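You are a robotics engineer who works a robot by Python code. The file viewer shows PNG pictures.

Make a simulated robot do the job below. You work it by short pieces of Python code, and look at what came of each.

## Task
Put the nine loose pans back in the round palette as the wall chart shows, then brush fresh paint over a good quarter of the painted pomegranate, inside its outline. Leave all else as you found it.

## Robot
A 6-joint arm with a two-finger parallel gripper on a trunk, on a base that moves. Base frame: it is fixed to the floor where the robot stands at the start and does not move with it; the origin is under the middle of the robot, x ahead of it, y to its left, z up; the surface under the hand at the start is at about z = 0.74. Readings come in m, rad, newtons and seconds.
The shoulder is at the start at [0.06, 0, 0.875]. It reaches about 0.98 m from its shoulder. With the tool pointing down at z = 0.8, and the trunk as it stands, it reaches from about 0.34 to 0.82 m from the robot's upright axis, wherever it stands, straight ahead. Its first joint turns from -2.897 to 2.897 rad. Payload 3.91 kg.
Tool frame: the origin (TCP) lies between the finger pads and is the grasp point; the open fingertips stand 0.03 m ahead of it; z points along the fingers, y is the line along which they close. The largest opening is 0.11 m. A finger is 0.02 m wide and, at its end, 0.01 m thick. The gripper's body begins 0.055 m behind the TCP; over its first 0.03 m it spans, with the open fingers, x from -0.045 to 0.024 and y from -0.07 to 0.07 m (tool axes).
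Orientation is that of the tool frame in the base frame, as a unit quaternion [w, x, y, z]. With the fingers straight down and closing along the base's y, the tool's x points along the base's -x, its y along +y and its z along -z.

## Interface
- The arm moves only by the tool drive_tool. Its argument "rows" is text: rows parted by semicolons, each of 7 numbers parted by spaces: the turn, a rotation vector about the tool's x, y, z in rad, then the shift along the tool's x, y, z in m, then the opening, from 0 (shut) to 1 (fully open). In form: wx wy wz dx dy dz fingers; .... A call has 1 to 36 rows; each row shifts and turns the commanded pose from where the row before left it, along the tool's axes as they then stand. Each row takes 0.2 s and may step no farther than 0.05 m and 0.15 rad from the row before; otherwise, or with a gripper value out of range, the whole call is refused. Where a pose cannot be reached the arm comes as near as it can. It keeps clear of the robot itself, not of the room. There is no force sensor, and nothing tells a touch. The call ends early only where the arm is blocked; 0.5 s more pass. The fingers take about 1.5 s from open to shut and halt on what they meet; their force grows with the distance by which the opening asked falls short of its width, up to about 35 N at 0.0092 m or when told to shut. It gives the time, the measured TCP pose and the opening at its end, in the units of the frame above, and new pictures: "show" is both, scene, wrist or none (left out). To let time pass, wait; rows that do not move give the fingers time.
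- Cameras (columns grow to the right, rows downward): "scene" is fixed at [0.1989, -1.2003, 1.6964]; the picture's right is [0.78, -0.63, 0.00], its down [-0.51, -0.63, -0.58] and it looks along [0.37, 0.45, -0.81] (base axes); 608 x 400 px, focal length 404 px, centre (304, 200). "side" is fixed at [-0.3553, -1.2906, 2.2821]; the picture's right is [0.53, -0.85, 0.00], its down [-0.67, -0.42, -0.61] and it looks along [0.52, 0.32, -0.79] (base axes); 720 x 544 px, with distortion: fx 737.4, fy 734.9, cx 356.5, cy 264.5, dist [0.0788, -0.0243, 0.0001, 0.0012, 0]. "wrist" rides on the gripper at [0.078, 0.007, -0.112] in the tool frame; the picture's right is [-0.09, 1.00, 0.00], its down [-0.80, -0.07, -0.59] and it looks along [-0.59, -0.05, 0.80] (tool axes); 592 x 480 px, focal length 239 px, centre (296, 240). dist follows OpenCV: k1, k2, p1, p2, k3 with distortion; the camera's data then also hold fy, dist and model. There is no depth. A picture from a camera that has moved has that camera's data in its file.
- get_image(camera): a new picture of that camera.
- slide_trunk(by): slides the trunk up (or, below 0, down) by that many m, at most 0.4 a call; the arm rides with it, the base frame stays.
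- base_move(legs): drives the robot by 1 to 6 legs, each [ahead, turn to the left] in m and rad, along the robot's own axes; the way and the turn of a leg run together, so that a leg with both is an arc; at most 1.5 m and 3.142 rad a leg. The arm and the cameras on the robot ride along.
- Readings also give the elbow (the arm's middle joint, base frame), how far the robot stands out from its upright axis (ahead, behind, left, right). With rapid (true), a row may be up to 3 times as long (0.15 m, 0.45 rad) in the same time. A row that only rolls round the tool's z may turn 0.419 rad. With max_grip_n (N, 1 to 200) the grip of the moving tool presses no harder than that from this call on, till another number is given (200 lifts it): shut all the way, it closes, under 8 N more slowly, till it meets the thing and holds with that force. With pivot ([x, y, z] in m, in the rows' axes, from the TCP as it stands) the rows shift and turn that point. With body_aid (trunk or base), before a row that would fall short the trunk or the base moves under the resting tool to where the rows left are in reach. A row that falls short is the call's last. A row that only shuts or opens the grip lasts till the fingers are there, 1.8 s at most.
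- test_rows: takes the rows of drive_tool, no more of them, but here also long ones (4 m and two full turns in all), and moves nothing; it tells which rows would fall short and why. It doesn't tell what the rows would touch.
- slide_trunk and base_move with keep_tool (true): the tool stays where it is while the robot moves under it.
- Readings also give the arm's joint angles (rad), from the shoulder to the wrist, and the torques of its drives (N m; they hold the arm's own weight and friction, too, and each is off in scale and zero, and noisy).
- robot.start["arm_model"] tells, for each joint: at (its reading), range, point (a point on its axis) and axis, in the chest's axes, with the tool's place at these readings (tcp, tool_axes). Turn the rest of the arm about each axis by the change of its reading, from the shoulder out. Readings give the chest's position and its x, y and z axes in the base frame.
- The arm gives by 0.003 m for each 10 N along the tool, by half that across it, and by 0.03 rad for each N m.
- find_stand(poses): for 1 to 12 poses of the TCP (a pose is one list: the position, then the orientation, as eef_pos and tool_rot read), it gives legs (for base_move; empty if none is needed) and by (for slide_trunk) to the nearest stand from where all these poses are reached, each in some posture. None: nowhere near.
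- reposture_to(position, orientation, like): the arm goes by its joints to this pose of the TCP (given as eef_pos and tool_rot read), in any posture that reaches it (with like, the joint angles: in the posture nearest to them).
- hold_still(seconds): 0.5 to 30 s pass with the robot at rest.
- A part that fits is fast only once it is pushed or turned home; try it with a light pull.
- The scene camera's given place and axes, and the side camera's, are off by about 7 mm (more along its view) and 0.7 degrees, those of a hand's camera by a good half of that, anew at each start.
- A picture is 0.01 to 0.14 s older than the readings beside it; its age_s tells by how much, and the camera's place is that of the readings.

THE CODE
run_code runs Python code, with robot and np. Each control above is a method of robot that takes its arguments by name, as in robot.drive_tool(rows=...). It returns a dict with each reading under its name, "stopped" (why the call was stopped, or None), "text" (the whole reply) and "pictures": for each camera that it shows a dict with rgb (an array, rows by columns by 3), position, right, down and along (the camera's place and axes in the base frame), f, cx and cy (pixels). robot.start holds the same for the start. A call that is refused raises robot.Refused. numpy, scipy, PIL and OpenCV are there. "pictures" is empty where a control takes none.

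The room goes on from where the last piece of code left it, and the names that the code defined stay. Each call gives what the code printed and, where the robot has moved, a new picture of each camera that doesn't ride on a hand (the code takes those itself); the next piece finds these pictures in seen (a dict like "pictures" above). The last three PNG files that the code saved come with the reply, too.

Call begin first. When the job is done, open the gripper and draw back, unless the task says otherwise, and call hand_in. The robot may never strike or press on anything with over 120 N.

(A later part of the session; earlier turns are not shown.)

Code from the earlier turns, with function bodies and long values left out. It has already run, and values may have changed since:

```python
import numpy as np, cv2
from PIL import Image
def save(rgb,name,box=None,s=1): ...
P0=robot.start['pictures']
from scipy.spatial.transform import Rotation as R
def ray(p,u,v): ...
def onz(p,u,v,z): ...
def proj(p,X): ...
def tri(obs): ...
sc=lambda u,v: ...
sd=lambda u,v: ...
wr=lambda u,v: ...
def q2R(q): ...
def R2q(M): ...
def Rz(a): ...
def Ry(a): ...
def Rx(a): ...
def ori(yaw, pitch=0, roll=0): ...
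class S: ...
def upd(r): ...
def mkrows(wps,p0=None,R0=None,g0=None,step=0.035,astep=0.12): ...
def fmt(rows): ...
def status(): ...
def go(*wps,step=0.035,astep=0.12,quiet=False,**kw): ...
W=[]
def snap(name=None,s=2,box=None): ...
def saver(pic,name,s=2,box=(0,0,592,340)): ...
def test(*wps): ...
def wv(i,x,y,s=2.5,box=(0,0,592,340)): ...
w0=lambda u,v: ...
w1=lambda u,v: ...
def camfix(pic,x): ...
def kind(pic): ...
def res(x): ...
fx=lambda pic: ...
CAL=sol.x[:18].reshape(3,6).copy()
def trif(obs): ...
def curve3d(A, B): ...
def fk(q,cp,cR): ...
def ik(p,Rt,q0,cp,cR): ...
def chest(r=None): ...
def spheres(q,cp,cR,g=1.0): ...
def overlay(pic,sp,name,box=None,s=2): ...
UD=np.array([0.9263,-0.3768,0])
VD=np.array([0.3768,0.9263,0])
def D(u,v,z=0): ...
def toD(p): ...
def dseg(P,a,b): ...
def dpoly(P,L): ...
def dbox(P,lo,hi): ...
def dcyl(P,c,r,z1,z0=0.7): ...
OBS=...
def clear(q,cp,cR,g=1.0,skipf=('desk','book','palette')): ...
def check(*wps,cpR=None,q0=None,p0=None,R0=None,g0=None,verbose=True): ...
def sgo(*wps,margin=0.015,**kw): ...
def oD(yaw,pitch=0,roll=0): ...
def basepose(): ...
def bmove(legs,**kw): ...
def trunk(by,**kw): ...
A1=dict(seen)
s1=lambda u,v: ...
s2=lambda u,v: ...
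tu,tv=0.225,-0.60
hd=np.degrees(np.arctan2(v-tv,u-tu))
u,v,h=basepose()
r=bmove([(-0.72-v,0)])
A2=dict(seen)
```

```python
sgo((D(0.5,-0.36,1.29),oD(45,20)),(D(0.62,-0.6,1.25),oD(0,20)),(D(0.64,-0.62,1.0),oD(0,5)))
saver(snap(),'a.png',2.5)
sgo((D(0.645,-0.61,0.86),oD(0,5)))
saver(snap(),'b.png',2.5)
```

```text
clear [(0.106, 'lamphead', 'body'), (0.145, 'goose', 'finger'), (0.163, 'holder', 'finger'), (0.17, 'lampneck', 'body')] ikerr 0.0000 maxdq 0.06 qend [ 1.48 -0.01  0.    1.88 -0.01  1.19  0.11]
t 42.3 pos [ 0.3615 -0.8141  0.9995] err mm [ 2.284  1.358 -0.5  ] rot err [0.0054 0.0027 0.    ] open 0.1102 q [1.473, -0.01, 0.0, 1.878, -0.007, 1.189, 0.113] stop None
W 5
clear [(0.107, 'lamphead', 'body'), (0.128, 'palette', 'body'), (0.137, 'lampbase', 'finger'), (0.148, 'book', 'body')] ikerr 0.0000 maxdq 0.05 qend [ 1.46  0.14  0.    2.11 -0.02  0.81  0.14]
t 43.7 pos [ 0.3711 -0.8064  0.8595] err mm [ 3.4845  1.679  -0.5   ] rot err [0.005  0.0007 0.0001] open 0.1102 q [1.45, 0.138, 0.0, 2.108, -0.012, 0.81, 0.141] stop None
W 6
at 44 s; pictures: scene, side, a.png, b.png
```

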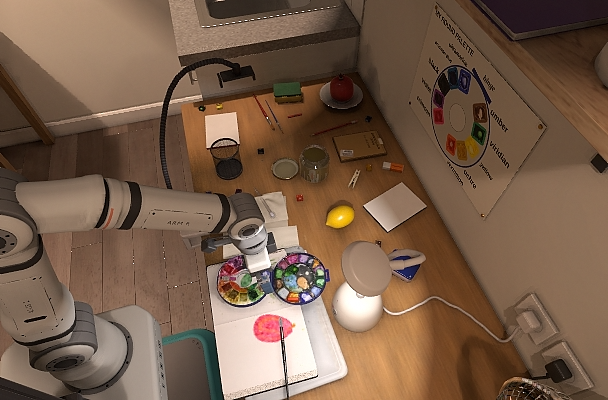

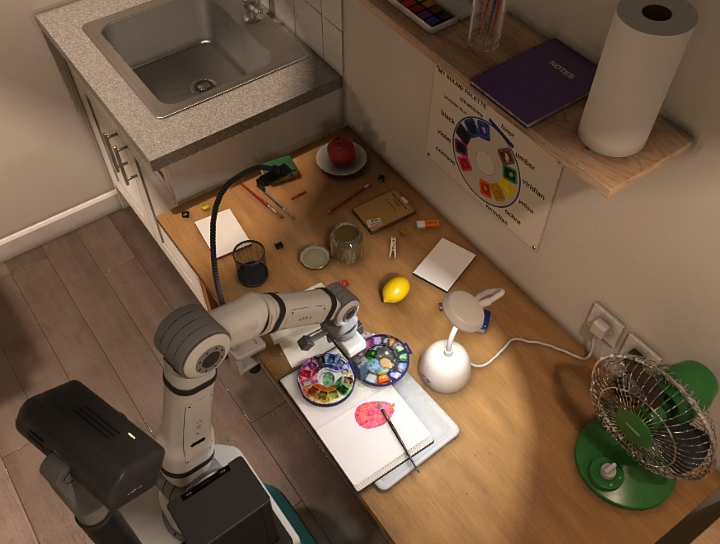

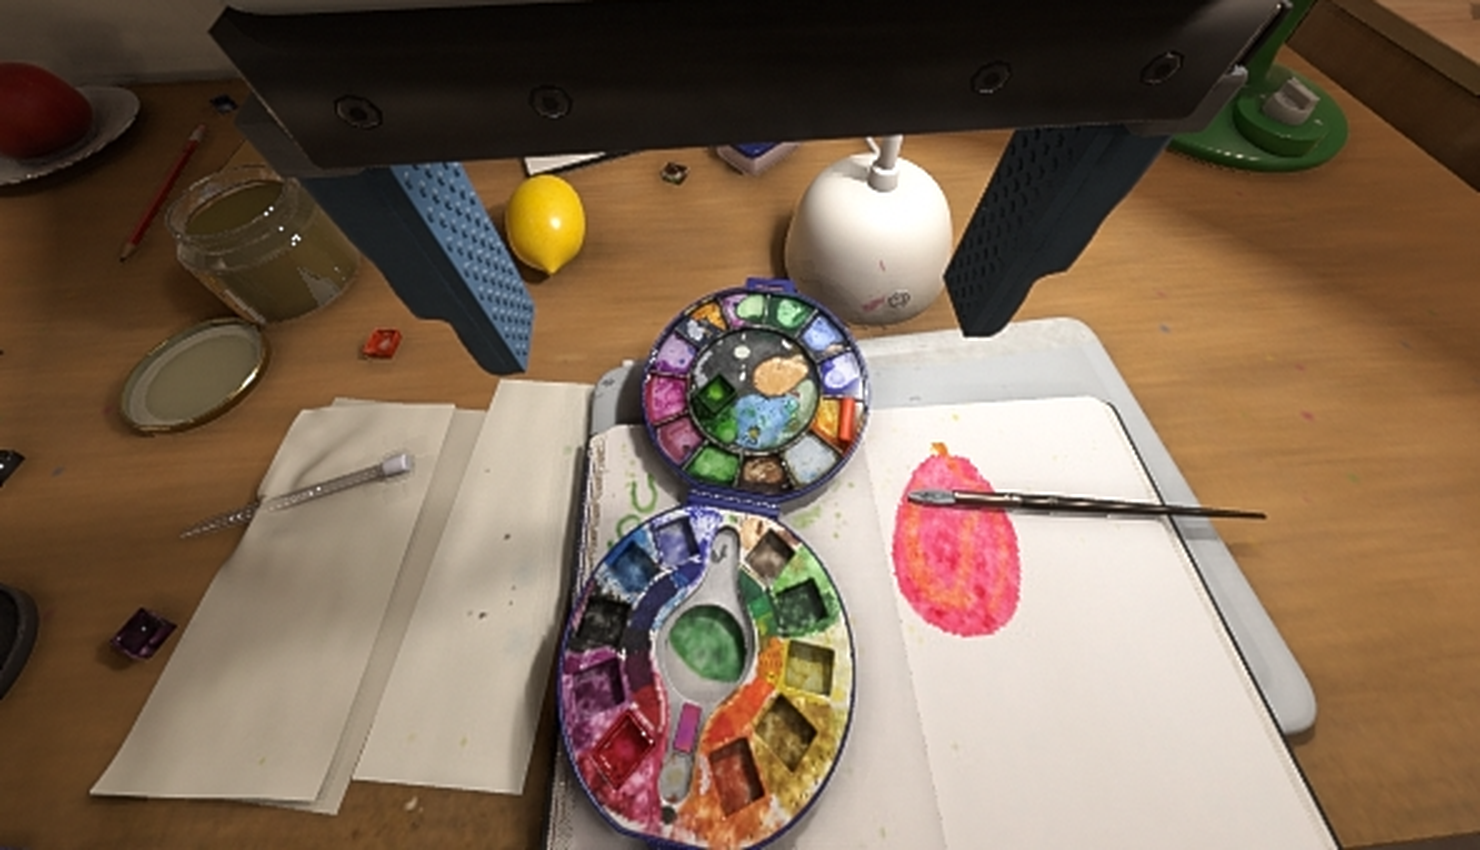

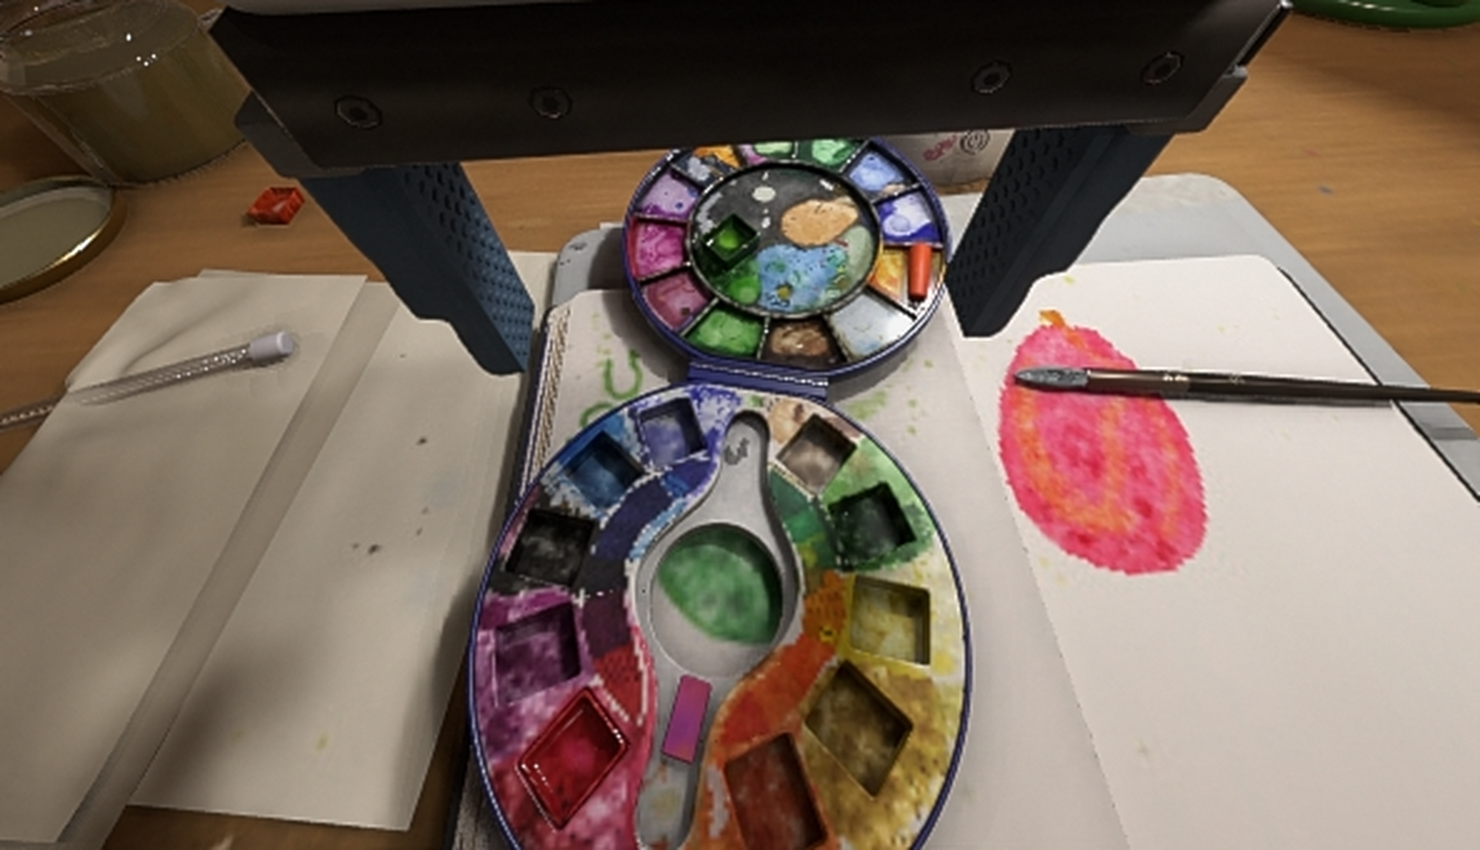

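```python
views=[(D(0.76,-0.61,0.83),oD(0,0)),(D(0.65,-0.60,0.825),oD(0,-10)),(D(0.61,-0.56,0.83),oD(60,0)),(D(0.58,-0.575,0.83),oD(120,0)),(D(0.62,-0.62,0.86),oD(0,0)),(D(0.62,-0.635,0.83),oD(-60,0)),(D(0.585,-0.63,0.84),oD(-110,0))]
idx=[]
for v_ in views:
    sgo(v_);snap();idx.append(len(W)-1)
saver(W[idx[0]],'a.png',4,(150,40,450,300));saver(W[idx[1]],'b.png',4,(150,40,450,300));saver(W[idx[3]],'c.png',4,(150,40,450,300))
```

```text
clear [(0.033, 'lampbase', 'finger'), (0.066, 'lamphead', 'wrist'), (0.068, 'lampneck', 'body'), (0.093, 'lemon', 'finger')] ikerr 0.0000 maxdq 0.07 qend [ 1.49  0.46  0.    1.73 -0.    0.96  0.1 ]
t 44.9 pos [ 0.4737 -0.8483  0.8298] err mm [-0.44   3.111 -0.2  ] rot err [ 0.0035 -0.0027 -0.0001] open 0.1102 q [1.485, 0.457, 0.0, 1.73, 0.007, 0.955, 0.094] stop None
W 7
clear [(0.049, 'lampbase', 'finger'), (0.071, 'lamphead', 'wrist'), (0.08, 'lampneck', 'body'), (0.085, 'palette', 'body')] ikerr 0.0000 maxdq 0.04 qend [1.45 0.32 0.   1.98 0.03 1.02 0.12]
t 46.2 pos [ 0.3781 -0.7993  0.8238] err mm [ 2.085  1.4   -1.2  ] rot err [ 0.004  -0.004   0.0022] open 0.1102 q [1.449, 0.318, 0.0, 1.979, 0.03, 1.014, 0.115] stop None
W 8
clear [(0.086, 'palette', 'body'), (0.094, 'clamp', 'finger'), (0.108, 'lampbase', 'body'), (0.109, 'book', 'body')] ikerr 0.0000 maxdq 0.07 qend [ 1.33  0.16  0.    2.17 -0.    0.8  -0.79]
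t 48.5 pos [ 0.3564 -0.7472  0.8308] err mm [2.365 1.376 0.8  ] rot err [ 0.0051 -0.0025  0.0011] open 0.1102 q [1.321, 0.166, 0.0, 2.169, 0.007, 0.805, -0.791] stop None
W 9
clear [(0.097, 'palette', 'body'), (0.099, 'clamp', 'finger'), (0.119, 'book', 'body'), (0.14, 'desk', 'body')] ikerr 0.0001 maxdq 0.08 qend [ 1.34  0.09  0.    2.26 -0.    0.78 -1.85]
t 50.8 pos [ 0.3225 -0.7492  0.8299] err mm [ 1.906   1.9665 -0.1   ] rot err [0.0085 0.0006 0.0044] open 0.1102 q [1.339, 0.094, 0.0, 2.262, 0.009, 0.787, -1.859] stop None
W 10
clear [(0.104, 'palette', 'body'), (0.12, 'book', 'body'), (0.125, 'lamphead', 'wrist'), (0.129, 'clamp', 'finger')] ikerr 0.0001 maxdq 0.08 qend [1.48 0.12 0.   2.14 0.   0.89 0.1 ]
t 54.7 pos [ 0.3427 -0.8056  0.8589] err mm [ 2.01   2.322 -1.1  ] rot err [ 0.0086  0.0024 -0.0041] open 0.1102 q [1.477, 0.117, 0.0, 2.135, 0.01, 0.894, 0.106] stop None
W 11
clear [(0.096, 'palette', 'body'), (0.119, 'book', 'body'), (0.121, 'lamphead', 'wrist'), (0.127, 'lampbase', 'body')] ikerr 0.0000 maxdq 0.07 qend [ 1.52  0.16  0.    2.18 -0.    0.8   1.11]
t 56.9 pos [ 0.3365 -0.8198  0.8306] err mm [1.462  2.0165 0.6   ] rot err [0.0028 0.0002 0.0001] open 0.1102 q [1.513, 0.159, 0.0, 2.178, 0.005, 0.805, 1.117] stop None
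W 12
clear [(0.097, 'palette', 'body'), (0.12, 'book', 'body'), (0.124, 'lamphead', 'wrist'), (0.128, 'lampbase', 'body')] ikerr 0.0001 maxdq 0.08 qend [1.5  0.07 0.   2.26 0.   0.81 2.01]
t 58.9 pos [ 0.3047 -0.8008  0.8387] err mm [ 0.1985  3.197  -1.3   ] rot err [ 0.0061 -0.0039 -0.0011] open 0.1102 q [1.489, 0.066, 0.0, 2.264, 0.007, 0.812, 2.012] stop None
W 13
at 59 s; pictures: scene, side, a.png, b.png, c.png
```

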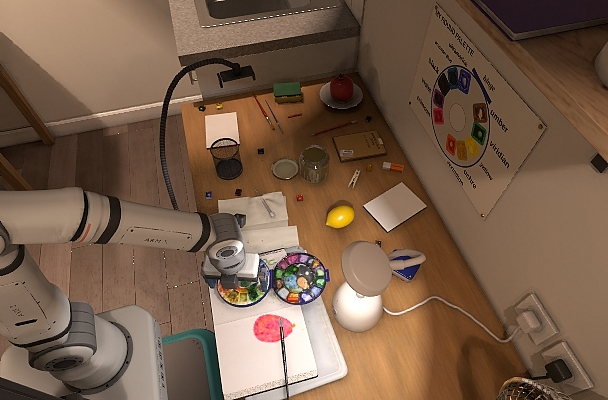

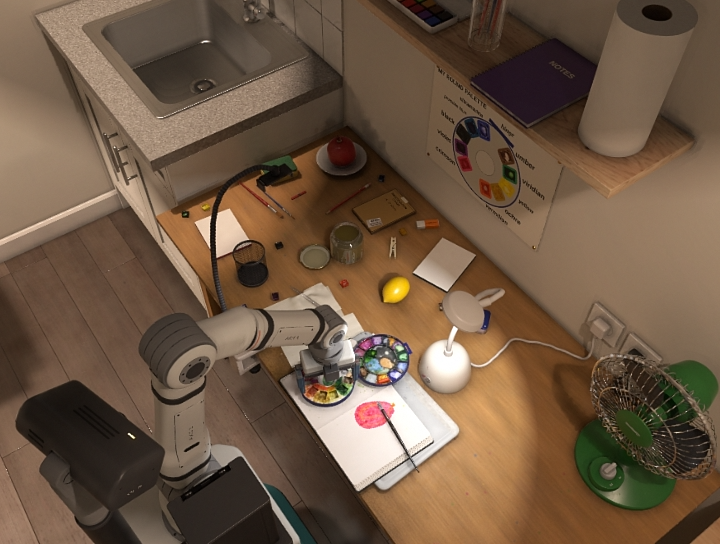

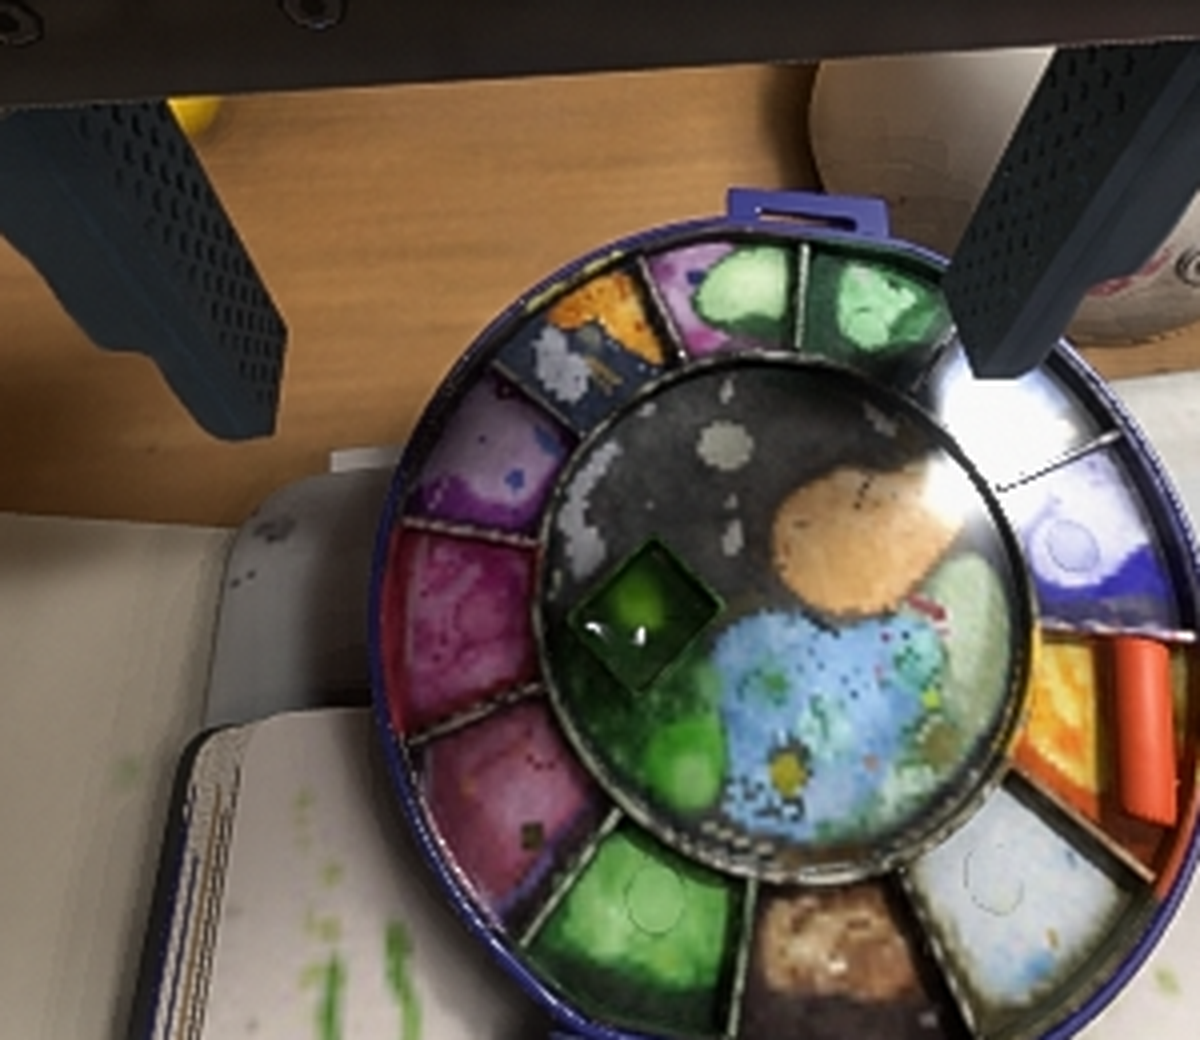

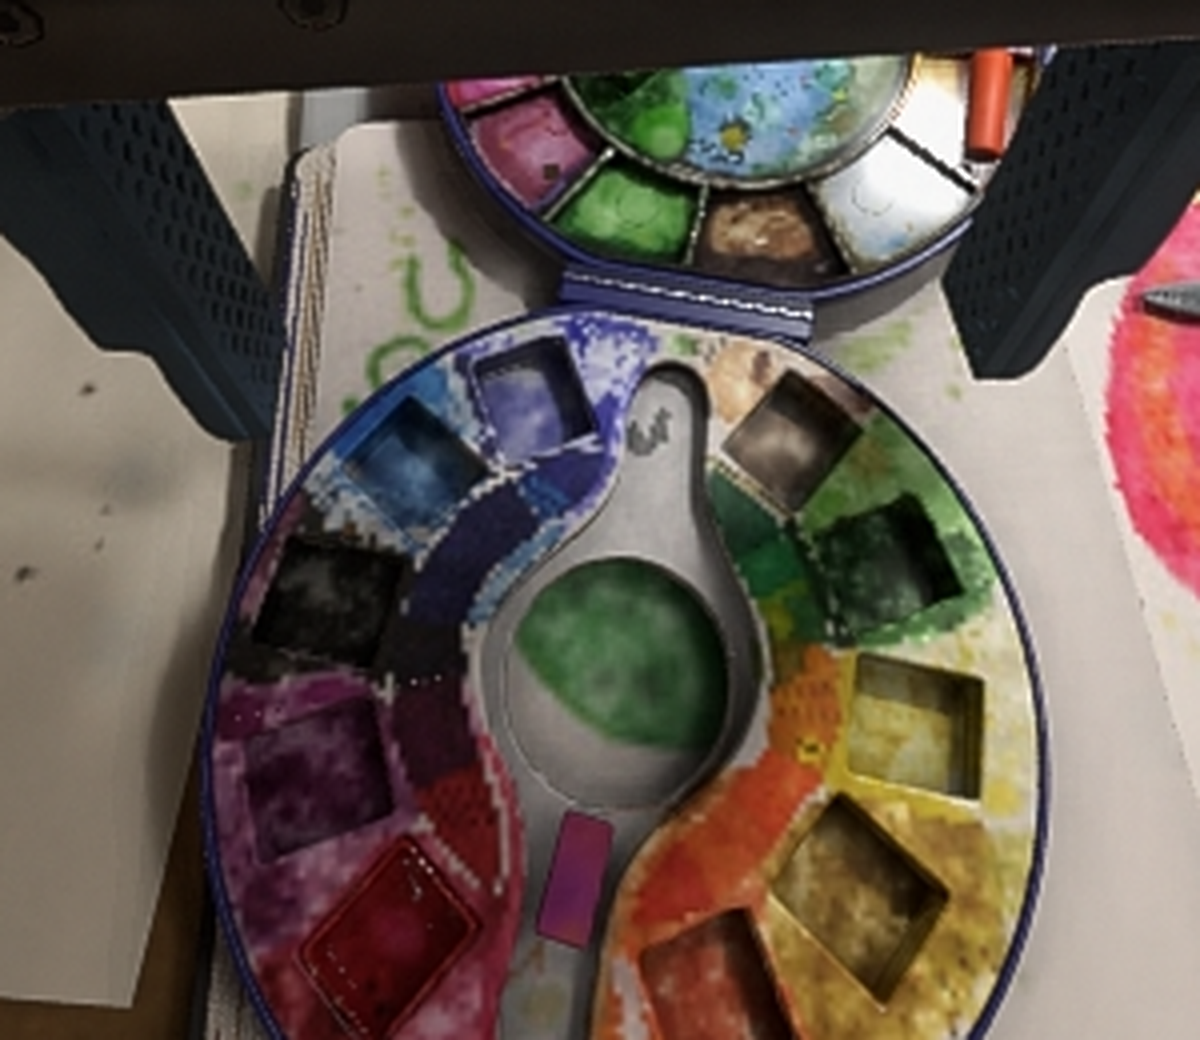

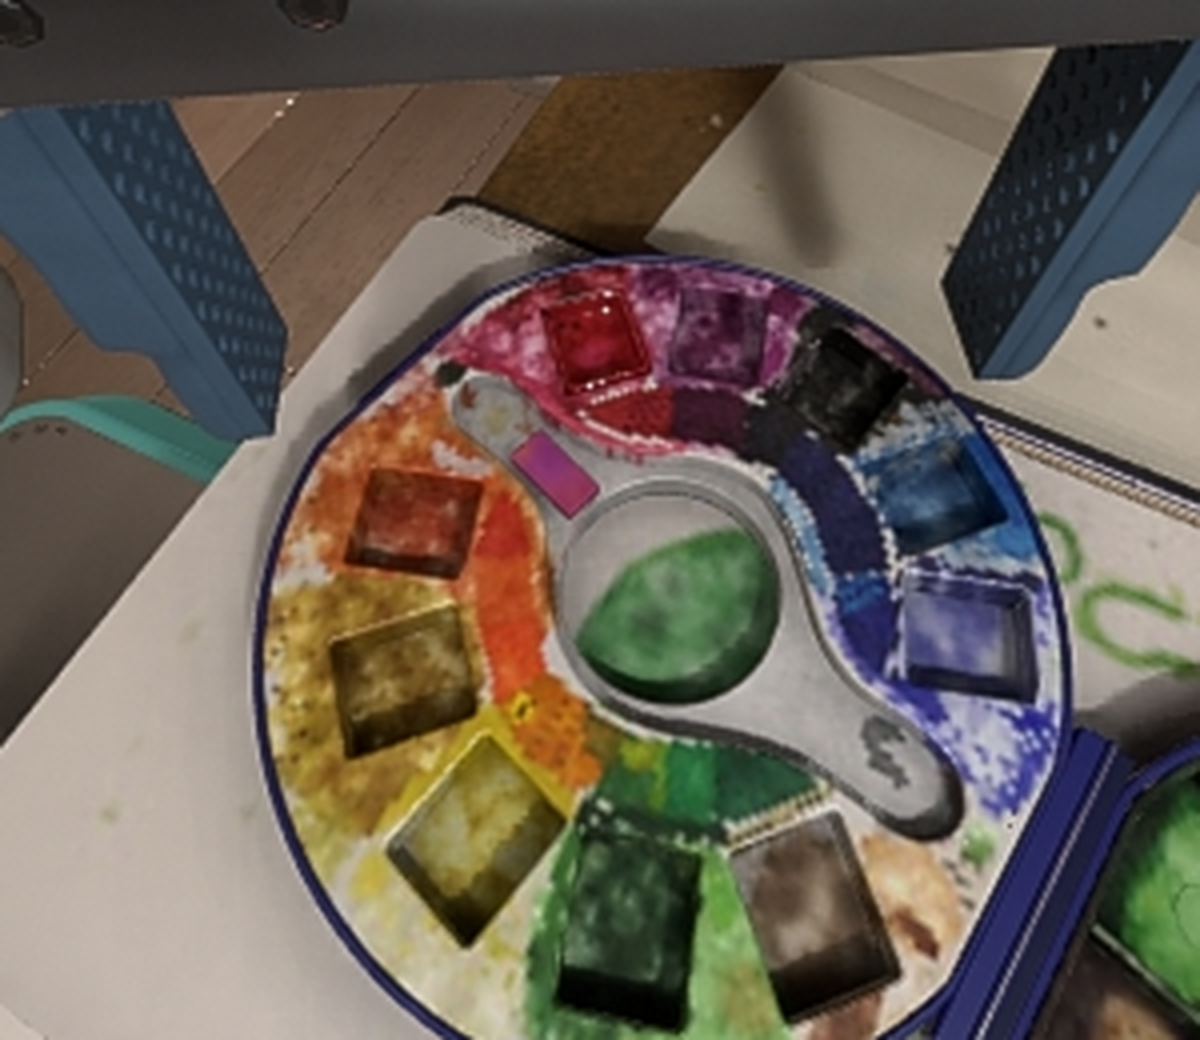

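```python
def D3(P): P=np.asarray(P,float);return P[...,0:1]*UD+P[...,1:2]*VD+P[...,2:3]*np.array([0,0,1.])
def grid(c,half,res):
    n=int(round(2*half/res));a=half-(np.arange(n)+0.5)*res
    U,V=np.meshgrid(c[0]+a,c[1]+a,indexing='ij');return U,V   # up = +u, left = +v
def ortho(pic,c,half,res,z,interp=cv2.INTER_CUBIC,img=None):
    U,V=grid(c,half,res);Z=z(U,V) if callable(z) else np.full_like(U,z)
    uv=proj(pic,D3(np.stack([U,V,Z],-1)).reshape(-1,3)).reshape(*U.shape,2).astype(np.float32)-0.5
    return cv2.remap(pic['rgb'] if img is None else img,uv[...,0],uv[...,1],interp),uv+0.5
def o2uv(x,y,c,half,res): return np.array([c[0]+half-y*res,c[1]+half-x*res])
def uv2o(u,v,c,half,res): return np.array([(c[1]+half-v)/res,(c[0]+half-u)/res])
GM=np.full((480,592),255,np.uint8)
cv2.fillPoly(GM,[np.array([(0,480),(70,345),(90,300),(125,280),(160,228),(195,200),(212,202),(218,230),(198,283),(400,270),(375,218),(378,186),(398,186),(432,212),(470,262),(502,282),(512,330),(592,400),(592,480)])],0)
GM[330:]=0
PC=(0.605,-0.60)
ims=[]
for i in [5,6,8,9,10,11,12,13]:
    o,_=ortho(fx(W[i]),PC,0.08,0.0004,0.769);ims.append(o)
save(np.vstack([np.hstack(ims[:4]),np.hstack(ims[4:])]),'a.png')
```

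```text
at 59 s; pictures: a.png
```

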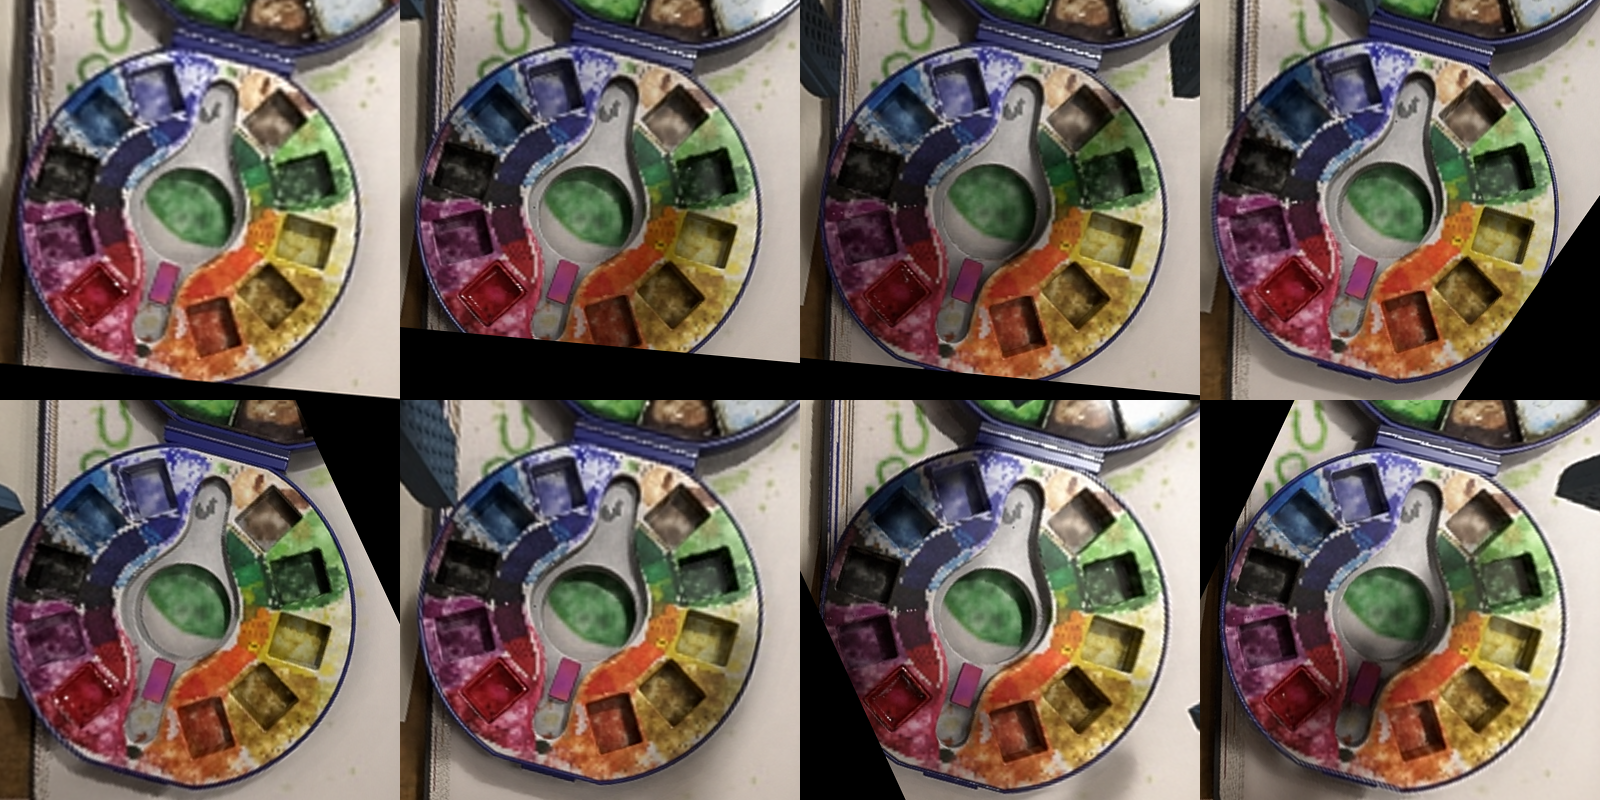

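```python
from scipy.sparse import lil_matrix
def gray(im): return im.astype(np.float32)
def hp(im,s=6):
    im=np.log(im.astype(np.float32)+25);return im-cv2.GaussianBlur(im,(0,0),s)
def match(a,b):
    r=cv2.matchTemplate(b,a,cv2.TM_CCOEFF_NORMED);_,m,_,(x,y)=cv2.minMaxLoc(r)
    if x in(0,r.shape[1]-1) or y in(0,r.shape[0]-1): return None
    dx=0.5*(r[y,x-1]-r[y,x+1])/(r[y,x-1]-2*r[y,x]+r[y,x+1]);dy=0.5*(r[y-1,x]-r[y+1,x])/(r[y-1,x]-2*r[y,x]+r[y+1,x])
    return x+dx-(r.shape[1]-1)/2,y+dy-(r.shape[0]-1)/2,m
def valid(uv,mask=None):
    mask=GM if mask is None else mask
    u=uv[...,0];v=uv[...,1]
    if u.min()<2 or v.min()<2 or u.max()>589 or v.max()>470: return False
    return mask[v.astype(int),u.astype(int)].min()>0
def track(P,ref,cams,half=0.005,srch=0.004,res=0.00025,thr=0.8,masks=None):
    a,uv=ortho(ref,P[:2],half,res,P[2])
    if not valid(uv): return {}
    out={}
    for i,c in cams.items():
        b,uv=ortho(c,P[:2],half+srch,res,P[2]);k=int(round(srch/res))
        if not valid(uv[k:-k,k:-k],None if masks is None else masks[i]): continue
        m=match(hp(a),hp(b))
        if m is None or m[2]<thr: continue
        out[i]=proj(c,D(P[0]-m[1]*res,P[1]-m[0]*res,P[2]))[0]
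    return out
def toolfix(pic,x):
    # x: shift (base) and turn (base) about the TCP
    q=dict(pic);Rr=R.from_rotvec(x[3:6]).as_matrix()
    q['position']=pic['tp']+x[:3]+Rr@(np.array(pic['position'])-pic['tp'])
    for k in('right','down','along'): q[k]=Rr@np.array(pic[k])
    q['tp']=pic['tp']+x[:3];q['tR']=Rr@pic['tR'];return q
def BA(obs,X,vs,PX,cal,fitf=False):
    nv=len(vs);by={i:([j for j,o in enumerate(obs) if i in o]) for i in vs};UV={i:np.array([obs[j][i] for j in by[i]]).reshape(-1,2) for i in vs}
    def f(x):
        c=x[:6];px=x[7:7+6*nv].reshape(-1,6);XX=D3(x[7+6*nv:].reshape(-1,3));out=[]
        for k,i in enumerate(vs):
            cam=toolfix(camfix(W[i],c),px[k]);cam['f']=239+x[6]*1000
            out.append(((proj(cam,XX[by[i]])-UV[i])/0.25).ravel())
        out.append((px/[.0008,.0008,.0008,.003,.003,.003]).ravel());out.append(c/[.003,.003,.003,.005,.005,.005]);out.append([x[6]/(0.003 if fitf else 1e-5)])
        return np.concatenate(out)
    x0=np.r_[cal,0,np.array([PX[i] for i in vs]).ravel(),X.ravel()];m=len(f(x0));r=0
    sp=lil_matrix((m,len(x0)),dtype=int)
    for k,i in enumerate(vs):
        for j in by[i]:
            sp[r:r+2,:7]=1;sp[r:r+2,7+6*k:13+6*k]=1;sp[r:r+2,7+6*nv+3*j:7+6*nv+3*j+3]=1;r+=2
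    nobs=r
    for k in range(6*nv): sp[r+k,7+k]=1
    for k in range(7): sp[r+6*nv+k,k]=1
    from scipy.optimize._numdiff import approx_derivative,group_columns
    import scipy.sparse as ss, scipy.sparse.linalg as sl
    sp=sp.tocsr();gr=group_columns(sp);x=x0.copy()
    for it in range(14):
        e=f(x);J=approx_derivative(f,x,method='2-point',abs_step=1e-7,sparsity=(sp,gr))
        w=np.ones(m);w[:nobs]=1/(1+(e[:nobs]/(2 if it>3 else 8))**2)
        H=(J.T@ss.diags(w)@J).toarray()+np.eye(len(x))*1e2;x=x-np.linalg.solve(H,J.T@(w*e))
    e=f(x);C=np.linalg.inv(H)
    print('rms px',np.sqrt(np.median(e[:nobs]**2))*1.48*0.25,'n',nobs//2,'cal',x[:7],'sd',np.sqrt(np.diag(C))[:7])
    return x[:6],{i:x[7+6*k:13+6*k] for k,i in enumerate(vs)},x[7+6*nv:].reshape(-1,3)
VS=[5,6,7,8,9,10,11,12,13];PX={i:np.zeros(6) for i in VS};cal=CAL[0].copy()
def feats(ref,c,half,z,n,inside):
    o,_=ortho(ref,c,half,0.0003,z);g=cv2.GaussianBlur(hp(o).mean(2),(0,0),1.5)
    U,V=grid(c,half,0.0003);m=inside(U,V).astype(np.uint8)
    q=cv2.goodFeaturesToTrack(g,n,0.003,14,mask=m,blockSize=11).reshape(-1,2)
    return [np.r_[o2uv(x+.5,y+.5,c,half,0.0003),z] for x,y in q]
F=[(P,11) for P in feats(fx(W[11]),PC,0.08,0.769,170,lambda U,V:(np.hypot(U-0.6,V+0.597)<0.064)&(np.hypot(U-0.6,V+0.597)>0.024))]
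F+=[(P,6) for P in feats(fx(W[6]),(0.66,-0.73),0.06,0.759,30,lambda U,V:np.hypot(U-0.645,V+0.735)<0.035)]
F+=[(P,7) for P in feats(fx(W[7]),(0.735,-0.625),0.07,0.762,40,lambda U,V:np.hypot(U-0.735,V+0.625)<0.05)]
X=np.array([f[0] for f in F]);refs=[f[1] for f in F]
for it,sr in enumerate([0.007,0.002,0.001]):
    cams={i:toolfix(camfix(W[i],cal),PX[i]) for i in VS}
    obs=[track(P,cams[r],cams,srch=sr,thr=0.75) for P,r in zip(X,refs)]
    keep=[j for j,o in enumerate(obs) if len(o)>=3];obs=[obs[j] for j in keep];X=X[keep];refs=[refs[j] for j in keep]
    cal,PX,X=BA(obs,X,VS,PX,cal)
for i in VS: print(i,PX[i]*1000)
_=BA(obs,X,VS,PX,cal,True)
for r in(11,6,7):
    z=X[np.array(refs)==r];print(r,len(z),np.percentile(z[:,2],[5,25,50,75,95]))
```

```text
rms px 0.06647227517290152 n 1136 cal [ 0.0022 -0.0014  0.0021 -0.0004 -0.0031 -0.0023  0.    ] sd [0.0004 0.0014 0.0019 0.0013 0.0025 0.0032 0.    ]
rms px 0.06145387851295928 n 1152 cal [ 0.0023 -0.0014  0.002  -0.0005 -0.0032 -0.0022 -0.    ] sd [0.0004 0.0014 0.0019 0.0013 0.0025 0.0032 0.    ]
rms px 0.059531353848088636 n 1173 cal [ 0.0022 -0.0014  0.0021 -0.0005 -0.0032 -0.0022 -0.    ] sd [0.0004 0.0014 0.0019 0.0013 0.0025 0.0032 0.    ]
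5 [ 0.7824 -0.5891 -0.0888 -0.7808 -1.3013 -0.3013]
6 [ 0.2946 -0.9312 -0.1116 -0.3709  0.2544  0.36  ]
7 [-0.196  -0.2134  0.3183  0.8681  0.2607 -0.9105]
8 [ 0.1087  1.033  -0.2035 -0.6192  0.1202  1.5554]
9 [-0.8358 -0.1314  0.5047 -1.8962 -0.0774 -0.6918]
10 [-0.2831 -0.1305 -0.4153 -0.147   0.4437 -1.2478]
11 [-0.0131  0.0775  0.5627  0.4932 -1.4304  3.4485]
12 [ 0.5533  0.0075 -0.9902  0.0499  0.5381 -0.3171]
13 [-0.411   0.8777  0.4237  0.5464 -0.2343 -2.0496]
rms px 0.05936759416504479 n 1173 cal [ 0.0022 -0.0014  0.0021 -0.0004 -0.0032 -0.0022 -0.    ] sd [0.0004 0.0014 0.0019 0.0013 0.0025 0.0032 0.0002]
11 159 [0.7669 0.774  0.7744 0.7745 0.7747]
6 21 [0.7612 0.7612 0.7613 0.7615 0.7666]
7 6 [0.7731 0.7733 0.7755 0.7774 0.7781]
at 59 s; pictures: none, as the robot has not moved
```

```python
CAL[0]=cal
def t2w(pic,P): return pic['tp']+np.atleast_2d(P)@pic['tR'].T
def draw(pic,polys,name=None,box=(150,40,450,300),s=4,cols=None,gamma=1.0):
    rgb=(255*(pic['rgb']/255.)**gamma).astype(np.uint8)
    im=np.array(Image.fromarray(rgb).crop(box).rotate(180).resize((int((box[2]-box[0])*s),int((box[3]-box[1])*s)),Image.BICUBIC))
    for k,P in enumerate(polys):
        uv=proj(pic,P);xy=np.stack([(box[2]-uv[:,0])*s-.5,(box[3]-uv[:,1])*s-.5],1)
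        col=(cols[k] if cols else (0,255,0))
        if len(xy)==1: cv2.circle(im,tuple(np.round(xy[0]).astype(int).tolist()),3,col,1)
        else: cv2.polylines(im,[np.round(xy*16).astype(np.int32)],True,col,1,cv2.LINE_AA,4)
    if name: save(im,name)
    return im
def fing(pic,op=None):
    h=(pic['open'] if op is None else op)/2
    return [t2w(pic,[(-.01,s*h,.03),(.01,s*h,.03),(.01,s*h,-.03),(-.01,s*h,-.03)]) for s in(-1,1)]+[t2w(pic,[(-.01,s*h,.03),(.01,s*h,.03),(.01,s*(h+.01),.03),(-.01,s*(h+.01),.03)]) for s in(-1,1)]
c=fx(W[10])
a=draw(c,fing(c),box=(360,170,460,290),s=7,gamma=0.7);b=draw(c,fing(c),box=(140,170,240,290),s=7,gamma=0.7)
save(np.hstack([a,b]),'a.png')
cams={i:toolfix(camfix(W[i],cal),PX[i]) for i in VS}
top=X[(np.array(refs)==11)&(abs(X[:,2]-0.7745)<0.0006)]
A=np.c_[top[:,0]-0.6,top[:,1]+0.6,np.ones(len(top))];pl=np.linalg.lstsq(A,top[:,2],rcond=None)[0];print(pl,np.std(A@pl-top[:,2]),len(top))
ZP=lambda U,V:pl[0]*(U-0.6)+pl[1]*(V+0.6)+pl[2]
PC=(0.60,-0.5975);acc=0;wt=0
for i in [6,8,9,10,11,12,13]:
    o,uv=ortho(cams[i],PC,0.07,0.0001,ZP);ok=cv2.remap(GM,uv[...,0],uv[...,1],0)>0;ok&=uv[...,1]>2
    acc=acc+o*ok[...,None].astype(float);wt=wt+ok[...,None]
MOS=acc/np.maximum(wt,1)
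save(255*(MOS/255)**0.7,'b.png')
```

```text
[-0.0008  0.002   0.7744] 0.00018207161133207704 124
at 59 s; pictures: a.png, b.png
```

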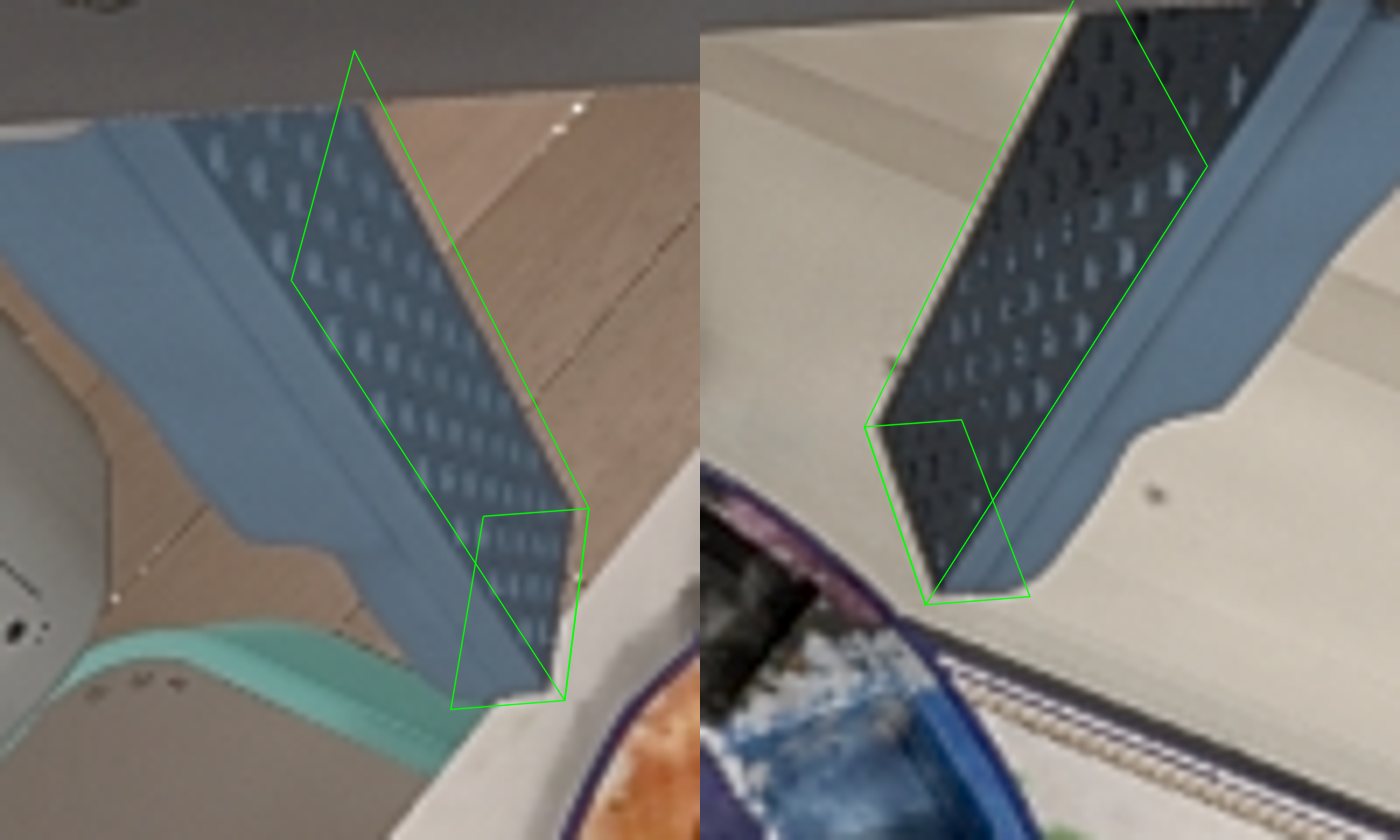

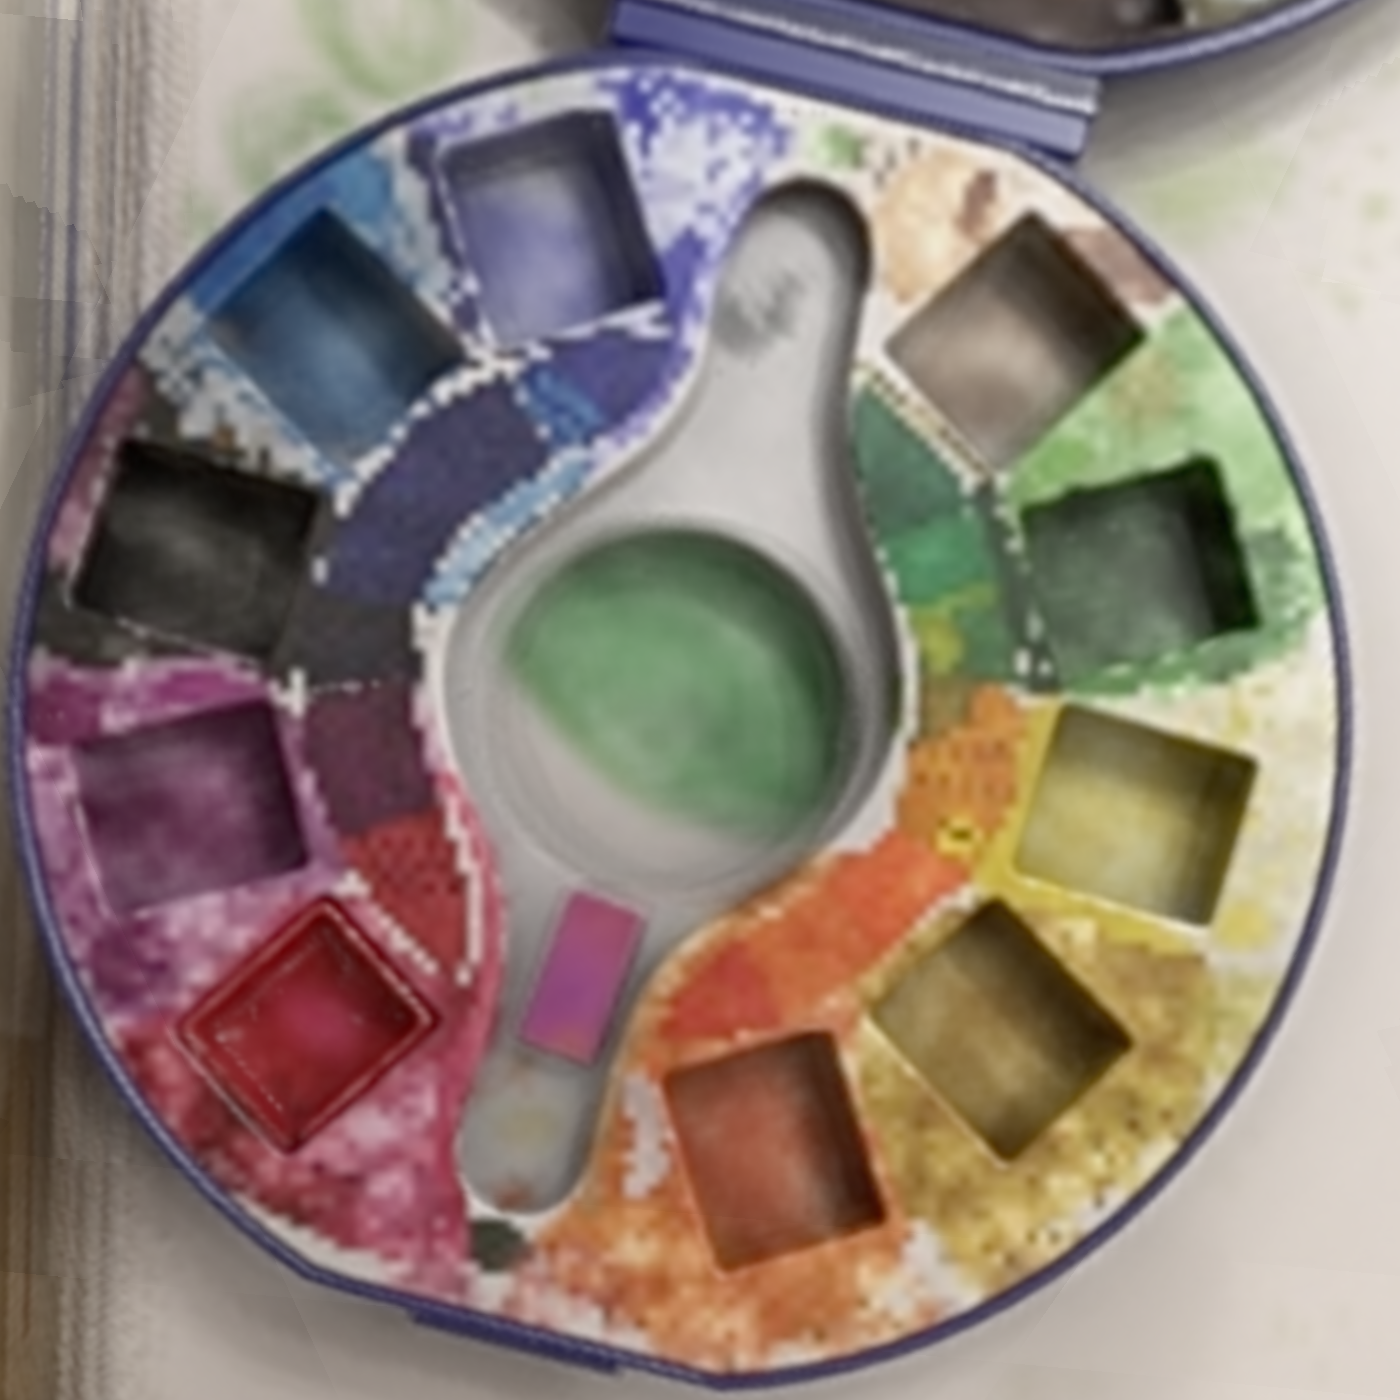

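```python
WC={'umber':[(1031,209),(1148,336),(998,474),(884,345)],
'green':[(1215,455),(1262,625),(1063,680),(1017,510)],
'yellow':[(1260,760),(1212,928),(1014,872),(1063,703)],
'ochre':[(1135,1044),(1008,1164),(867,1015),(997,895)],
'verm':[(886,1225),(722,1274),(663,1076),(828,1028)],
'crimson':[(290,1158),(174,1027),(327,893),(443,1022)],
'violet':[(114,915),(70,745),(268,698),(312,866)],
'black':[(75,603),(124,437),(322,490),(276,660)],
'pruss':[(198,325),(325,205),(465,355),(340,477)],
'ultra':[(440,155),(607,107),(665,300),(497,352)]}
from scipy.ndimage import map_coordinates
from scipy.optimize import minimize
def rect(c,a,L,Wd):
    e=np.array([np.cos(np.radians(a)),np.sin(np.radians(a))]);n=np.array([-e[1],e[0]]);c=np.array(c[:2])
    return np.array([c+e*L/2+n*Wd/2,c+e*L/2-n*Wd/2,c-e*L/2-n*Wd/2,c-e*L/2+n*Wd/2])
LM=cv2.GaussianBlur(np.log(MOS+25),(0,0),1.5)
def edge_score(c,a,L,Wd):
    q=rect(c,a,L,Wd);s=0
    for i in range(4):
        p0,p1=q[i],q[(i+1)%4];t=np.linspace(.06,.94,40)[:,None];P=p0+(p1-p0)*t;n=(p0+p1)/2-np.array(c);n/=np.linalg.norm(n)
        f=lambda Q:np.stack([map_coordinates(LM[...,k],uv2o(Q[:,0],Q[:,1],PC,0.07,0.0001)[::-1]-.5,order=1) for k in range(3)],1)
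        s+=np.sqrt(np.linalg.norm(f(P+n*0.0003)-f(P-n*0.0003),axis=1)).mean()
    return s
WELL={}
for k,q in WC.items():
    q=np.array([o2uv(x,y,PC,0.07,0.0001) for x,y in q]);c=q.mean(0);e=(q[0]+q[1]-q[2]-q[3])/2;a=np.degrees(np.arctan2(e[1],e[0]))
    r=minimize(lambda x:-edge_score(c+x[:2]/1000,a+x[2],0.0206+x[3]/1000,0.0175+x[4]/1000),np.zeros(5),method='Nelder-Mead',options=dict(initial_simplex=np.vstack([np.zeros(5),np.eye(5)*0.25])))
    WELL[k]=(c+r.x[:2]/1000,a+r.x[2]);print(k,WELL[k],r.x,np.linalg.norm(WELL[k][0]-[0.6015,-0.594]))
im=(255*(MOS/255)**0.7).astype(np.uint8).copy()
for k,(c,a) in WELL.items():
    q=rect(c,a,0.0206,0.0175);cv2.polylines(im,[np.round((uv2o(q[:,0],q[:,1],PC,0.07,0.0001).T-.5)*16).astype(np.int32)],True,(0,255,255),1,cv2.LINE_AA,4)
save(im,'a.png')
sgo((D(0.66,-0.62,0.88),oD(-20,0)),(D(0.70,-0.47,0.84),oD(0,0)))
fi=[]
for g in(1.0,0.5,0.145,0.0):
    go((S.p,S.R,g));r=robot.hold_still(seconds=0.5);upd(r);snap();fi.append(len(W)-1)
ims=[draw(fx(W[i]),fing(fx(W[i])),box=(180,150,420,300),s=3,gamma=0.7) for i in fi]
save(np.vstack([np.hstack(ims[:2]),np.hstack(ims[2:])]),'b.png')
```

```text
umber (array([ 0.6359, -0.6291]), np.float64(-46.699937839670625)) [-0.0158 -0.0737  0.6067  0.0439  0.1329] 0.04913441076958372
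green (array([ 0.6133, -0.6413]), np.float64(-75.57571412175504)) [ 0.0229  0.1396 -1.0626  0.2412  0.1607] 0.048728942710704354
yellow (array([ 0.5885, -0.6409]), np.float64(-106.80450001173048)) [ 0.0357  0.2781 -0.8399  0.2041  0.2316] 0.0487240520182241
ochre (array([ 0.5672, -0.6276]), np.float64(-136.96848925102233)) [ 0.1282  0.1179 -0.0825  0.4399  0.3972] 0.048000721252440585
verm (array([ 0.555 , -0.6049]), np.float64(-163.35304396159515)) [0.1235 0.1032 0.1475 0.2324 0.2622] 0.047706748203737444
crimson (array([ 0.5676, -0.5582]), np.float64(131.7588992171653)) [0.1005 0.1262 0.3352 0.6175 0.6482] 0.04928603157991808
violet (array([ 0.5894, -0.5465]), np.float64(103.61570038486826)) [ 0.0292  0.1001 -0.0113  0.1841  0.2805] 0.0490098199937147
black (array([ 0.6151, -0.5472]), np.float64(73.41342948660503)) [-0.1251  0.2098 -1.1736  0.6531  0.1786] 0.04872833469468625
pruss (array([ 0.6361, -0.5609]), np.float64(44.28539445977775)) [ 0.1508 -0.2057  1.2468  0.2521  0.1961] 0.04787953026437974
ultra (array([ 0.6475, -0.5828]), np.float64(17.444396934539824)) [ 0.3162 -0.0568  1.0151 -0.034   0.2421] 0.04731526588894144
clear [(0.096, 'lamphead', 'wrist'), (0.106, 'holder', 'wrist'), (0.108, 'palette', 'body'), (0.129, 'book', 'body')] ikerr 0.0001 maxdq 0.08 qend [ 1.2   0.39  0.    1.8  -0.    0.95  0.38]
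t 63.2 pos [ 0.4741 -0.6961  0.8413] err mm [2.786 3.021 1.3  ] rot err [0.0012 0.0059 0.0022] open 0.1102 q [1.192, 0.396, 0.0, 1.789, 0.0, 0.962, 0.393] stop None
t 63.4 pos [ 0.4741 -0.6961  0.8412] err mm [2.786 3.021 1.2  ] rot err [0.0008 0.0039 0.0022] open 0.1102 q [1.192, 0.394, 0.0, 1.791, 0.002, 0.96, 0.391] stop None
W 14
t 65.1 pos [ 0.474  -0.6963  0.8409] err mm [2.686 2.821 0.9  ] rot err [ 0.0008  0.0039 -0.0001] open 0.0554 q [1.194, 0.394, 0.0, 1.791, 0.002, 0.96, 0.391] stop None
W 15
t 66.6 pos [ 0.4733 -0.6974  0.8417] err mm [1.986 1.721 1.7  ] rot err [0.0008 0.0039 0.0022] open 0.0154 q [1.194, 0.396, 0.0, 1.791, 0.002, 0.96, 0.391] stop None
W 16
t 67.9 pos [ 0.4734 -0.6974  0.8416] err mm [2.086 1.721 1.6  ] rot err [0.0008 0.0039 0.0022] open 0.0001 q [1.194, 0.396, 0.0, 1.791, 0.002, 0.958, 0.391] stop None
W 17
at 68 s; pictures: scene, side, a.png, b.png
```

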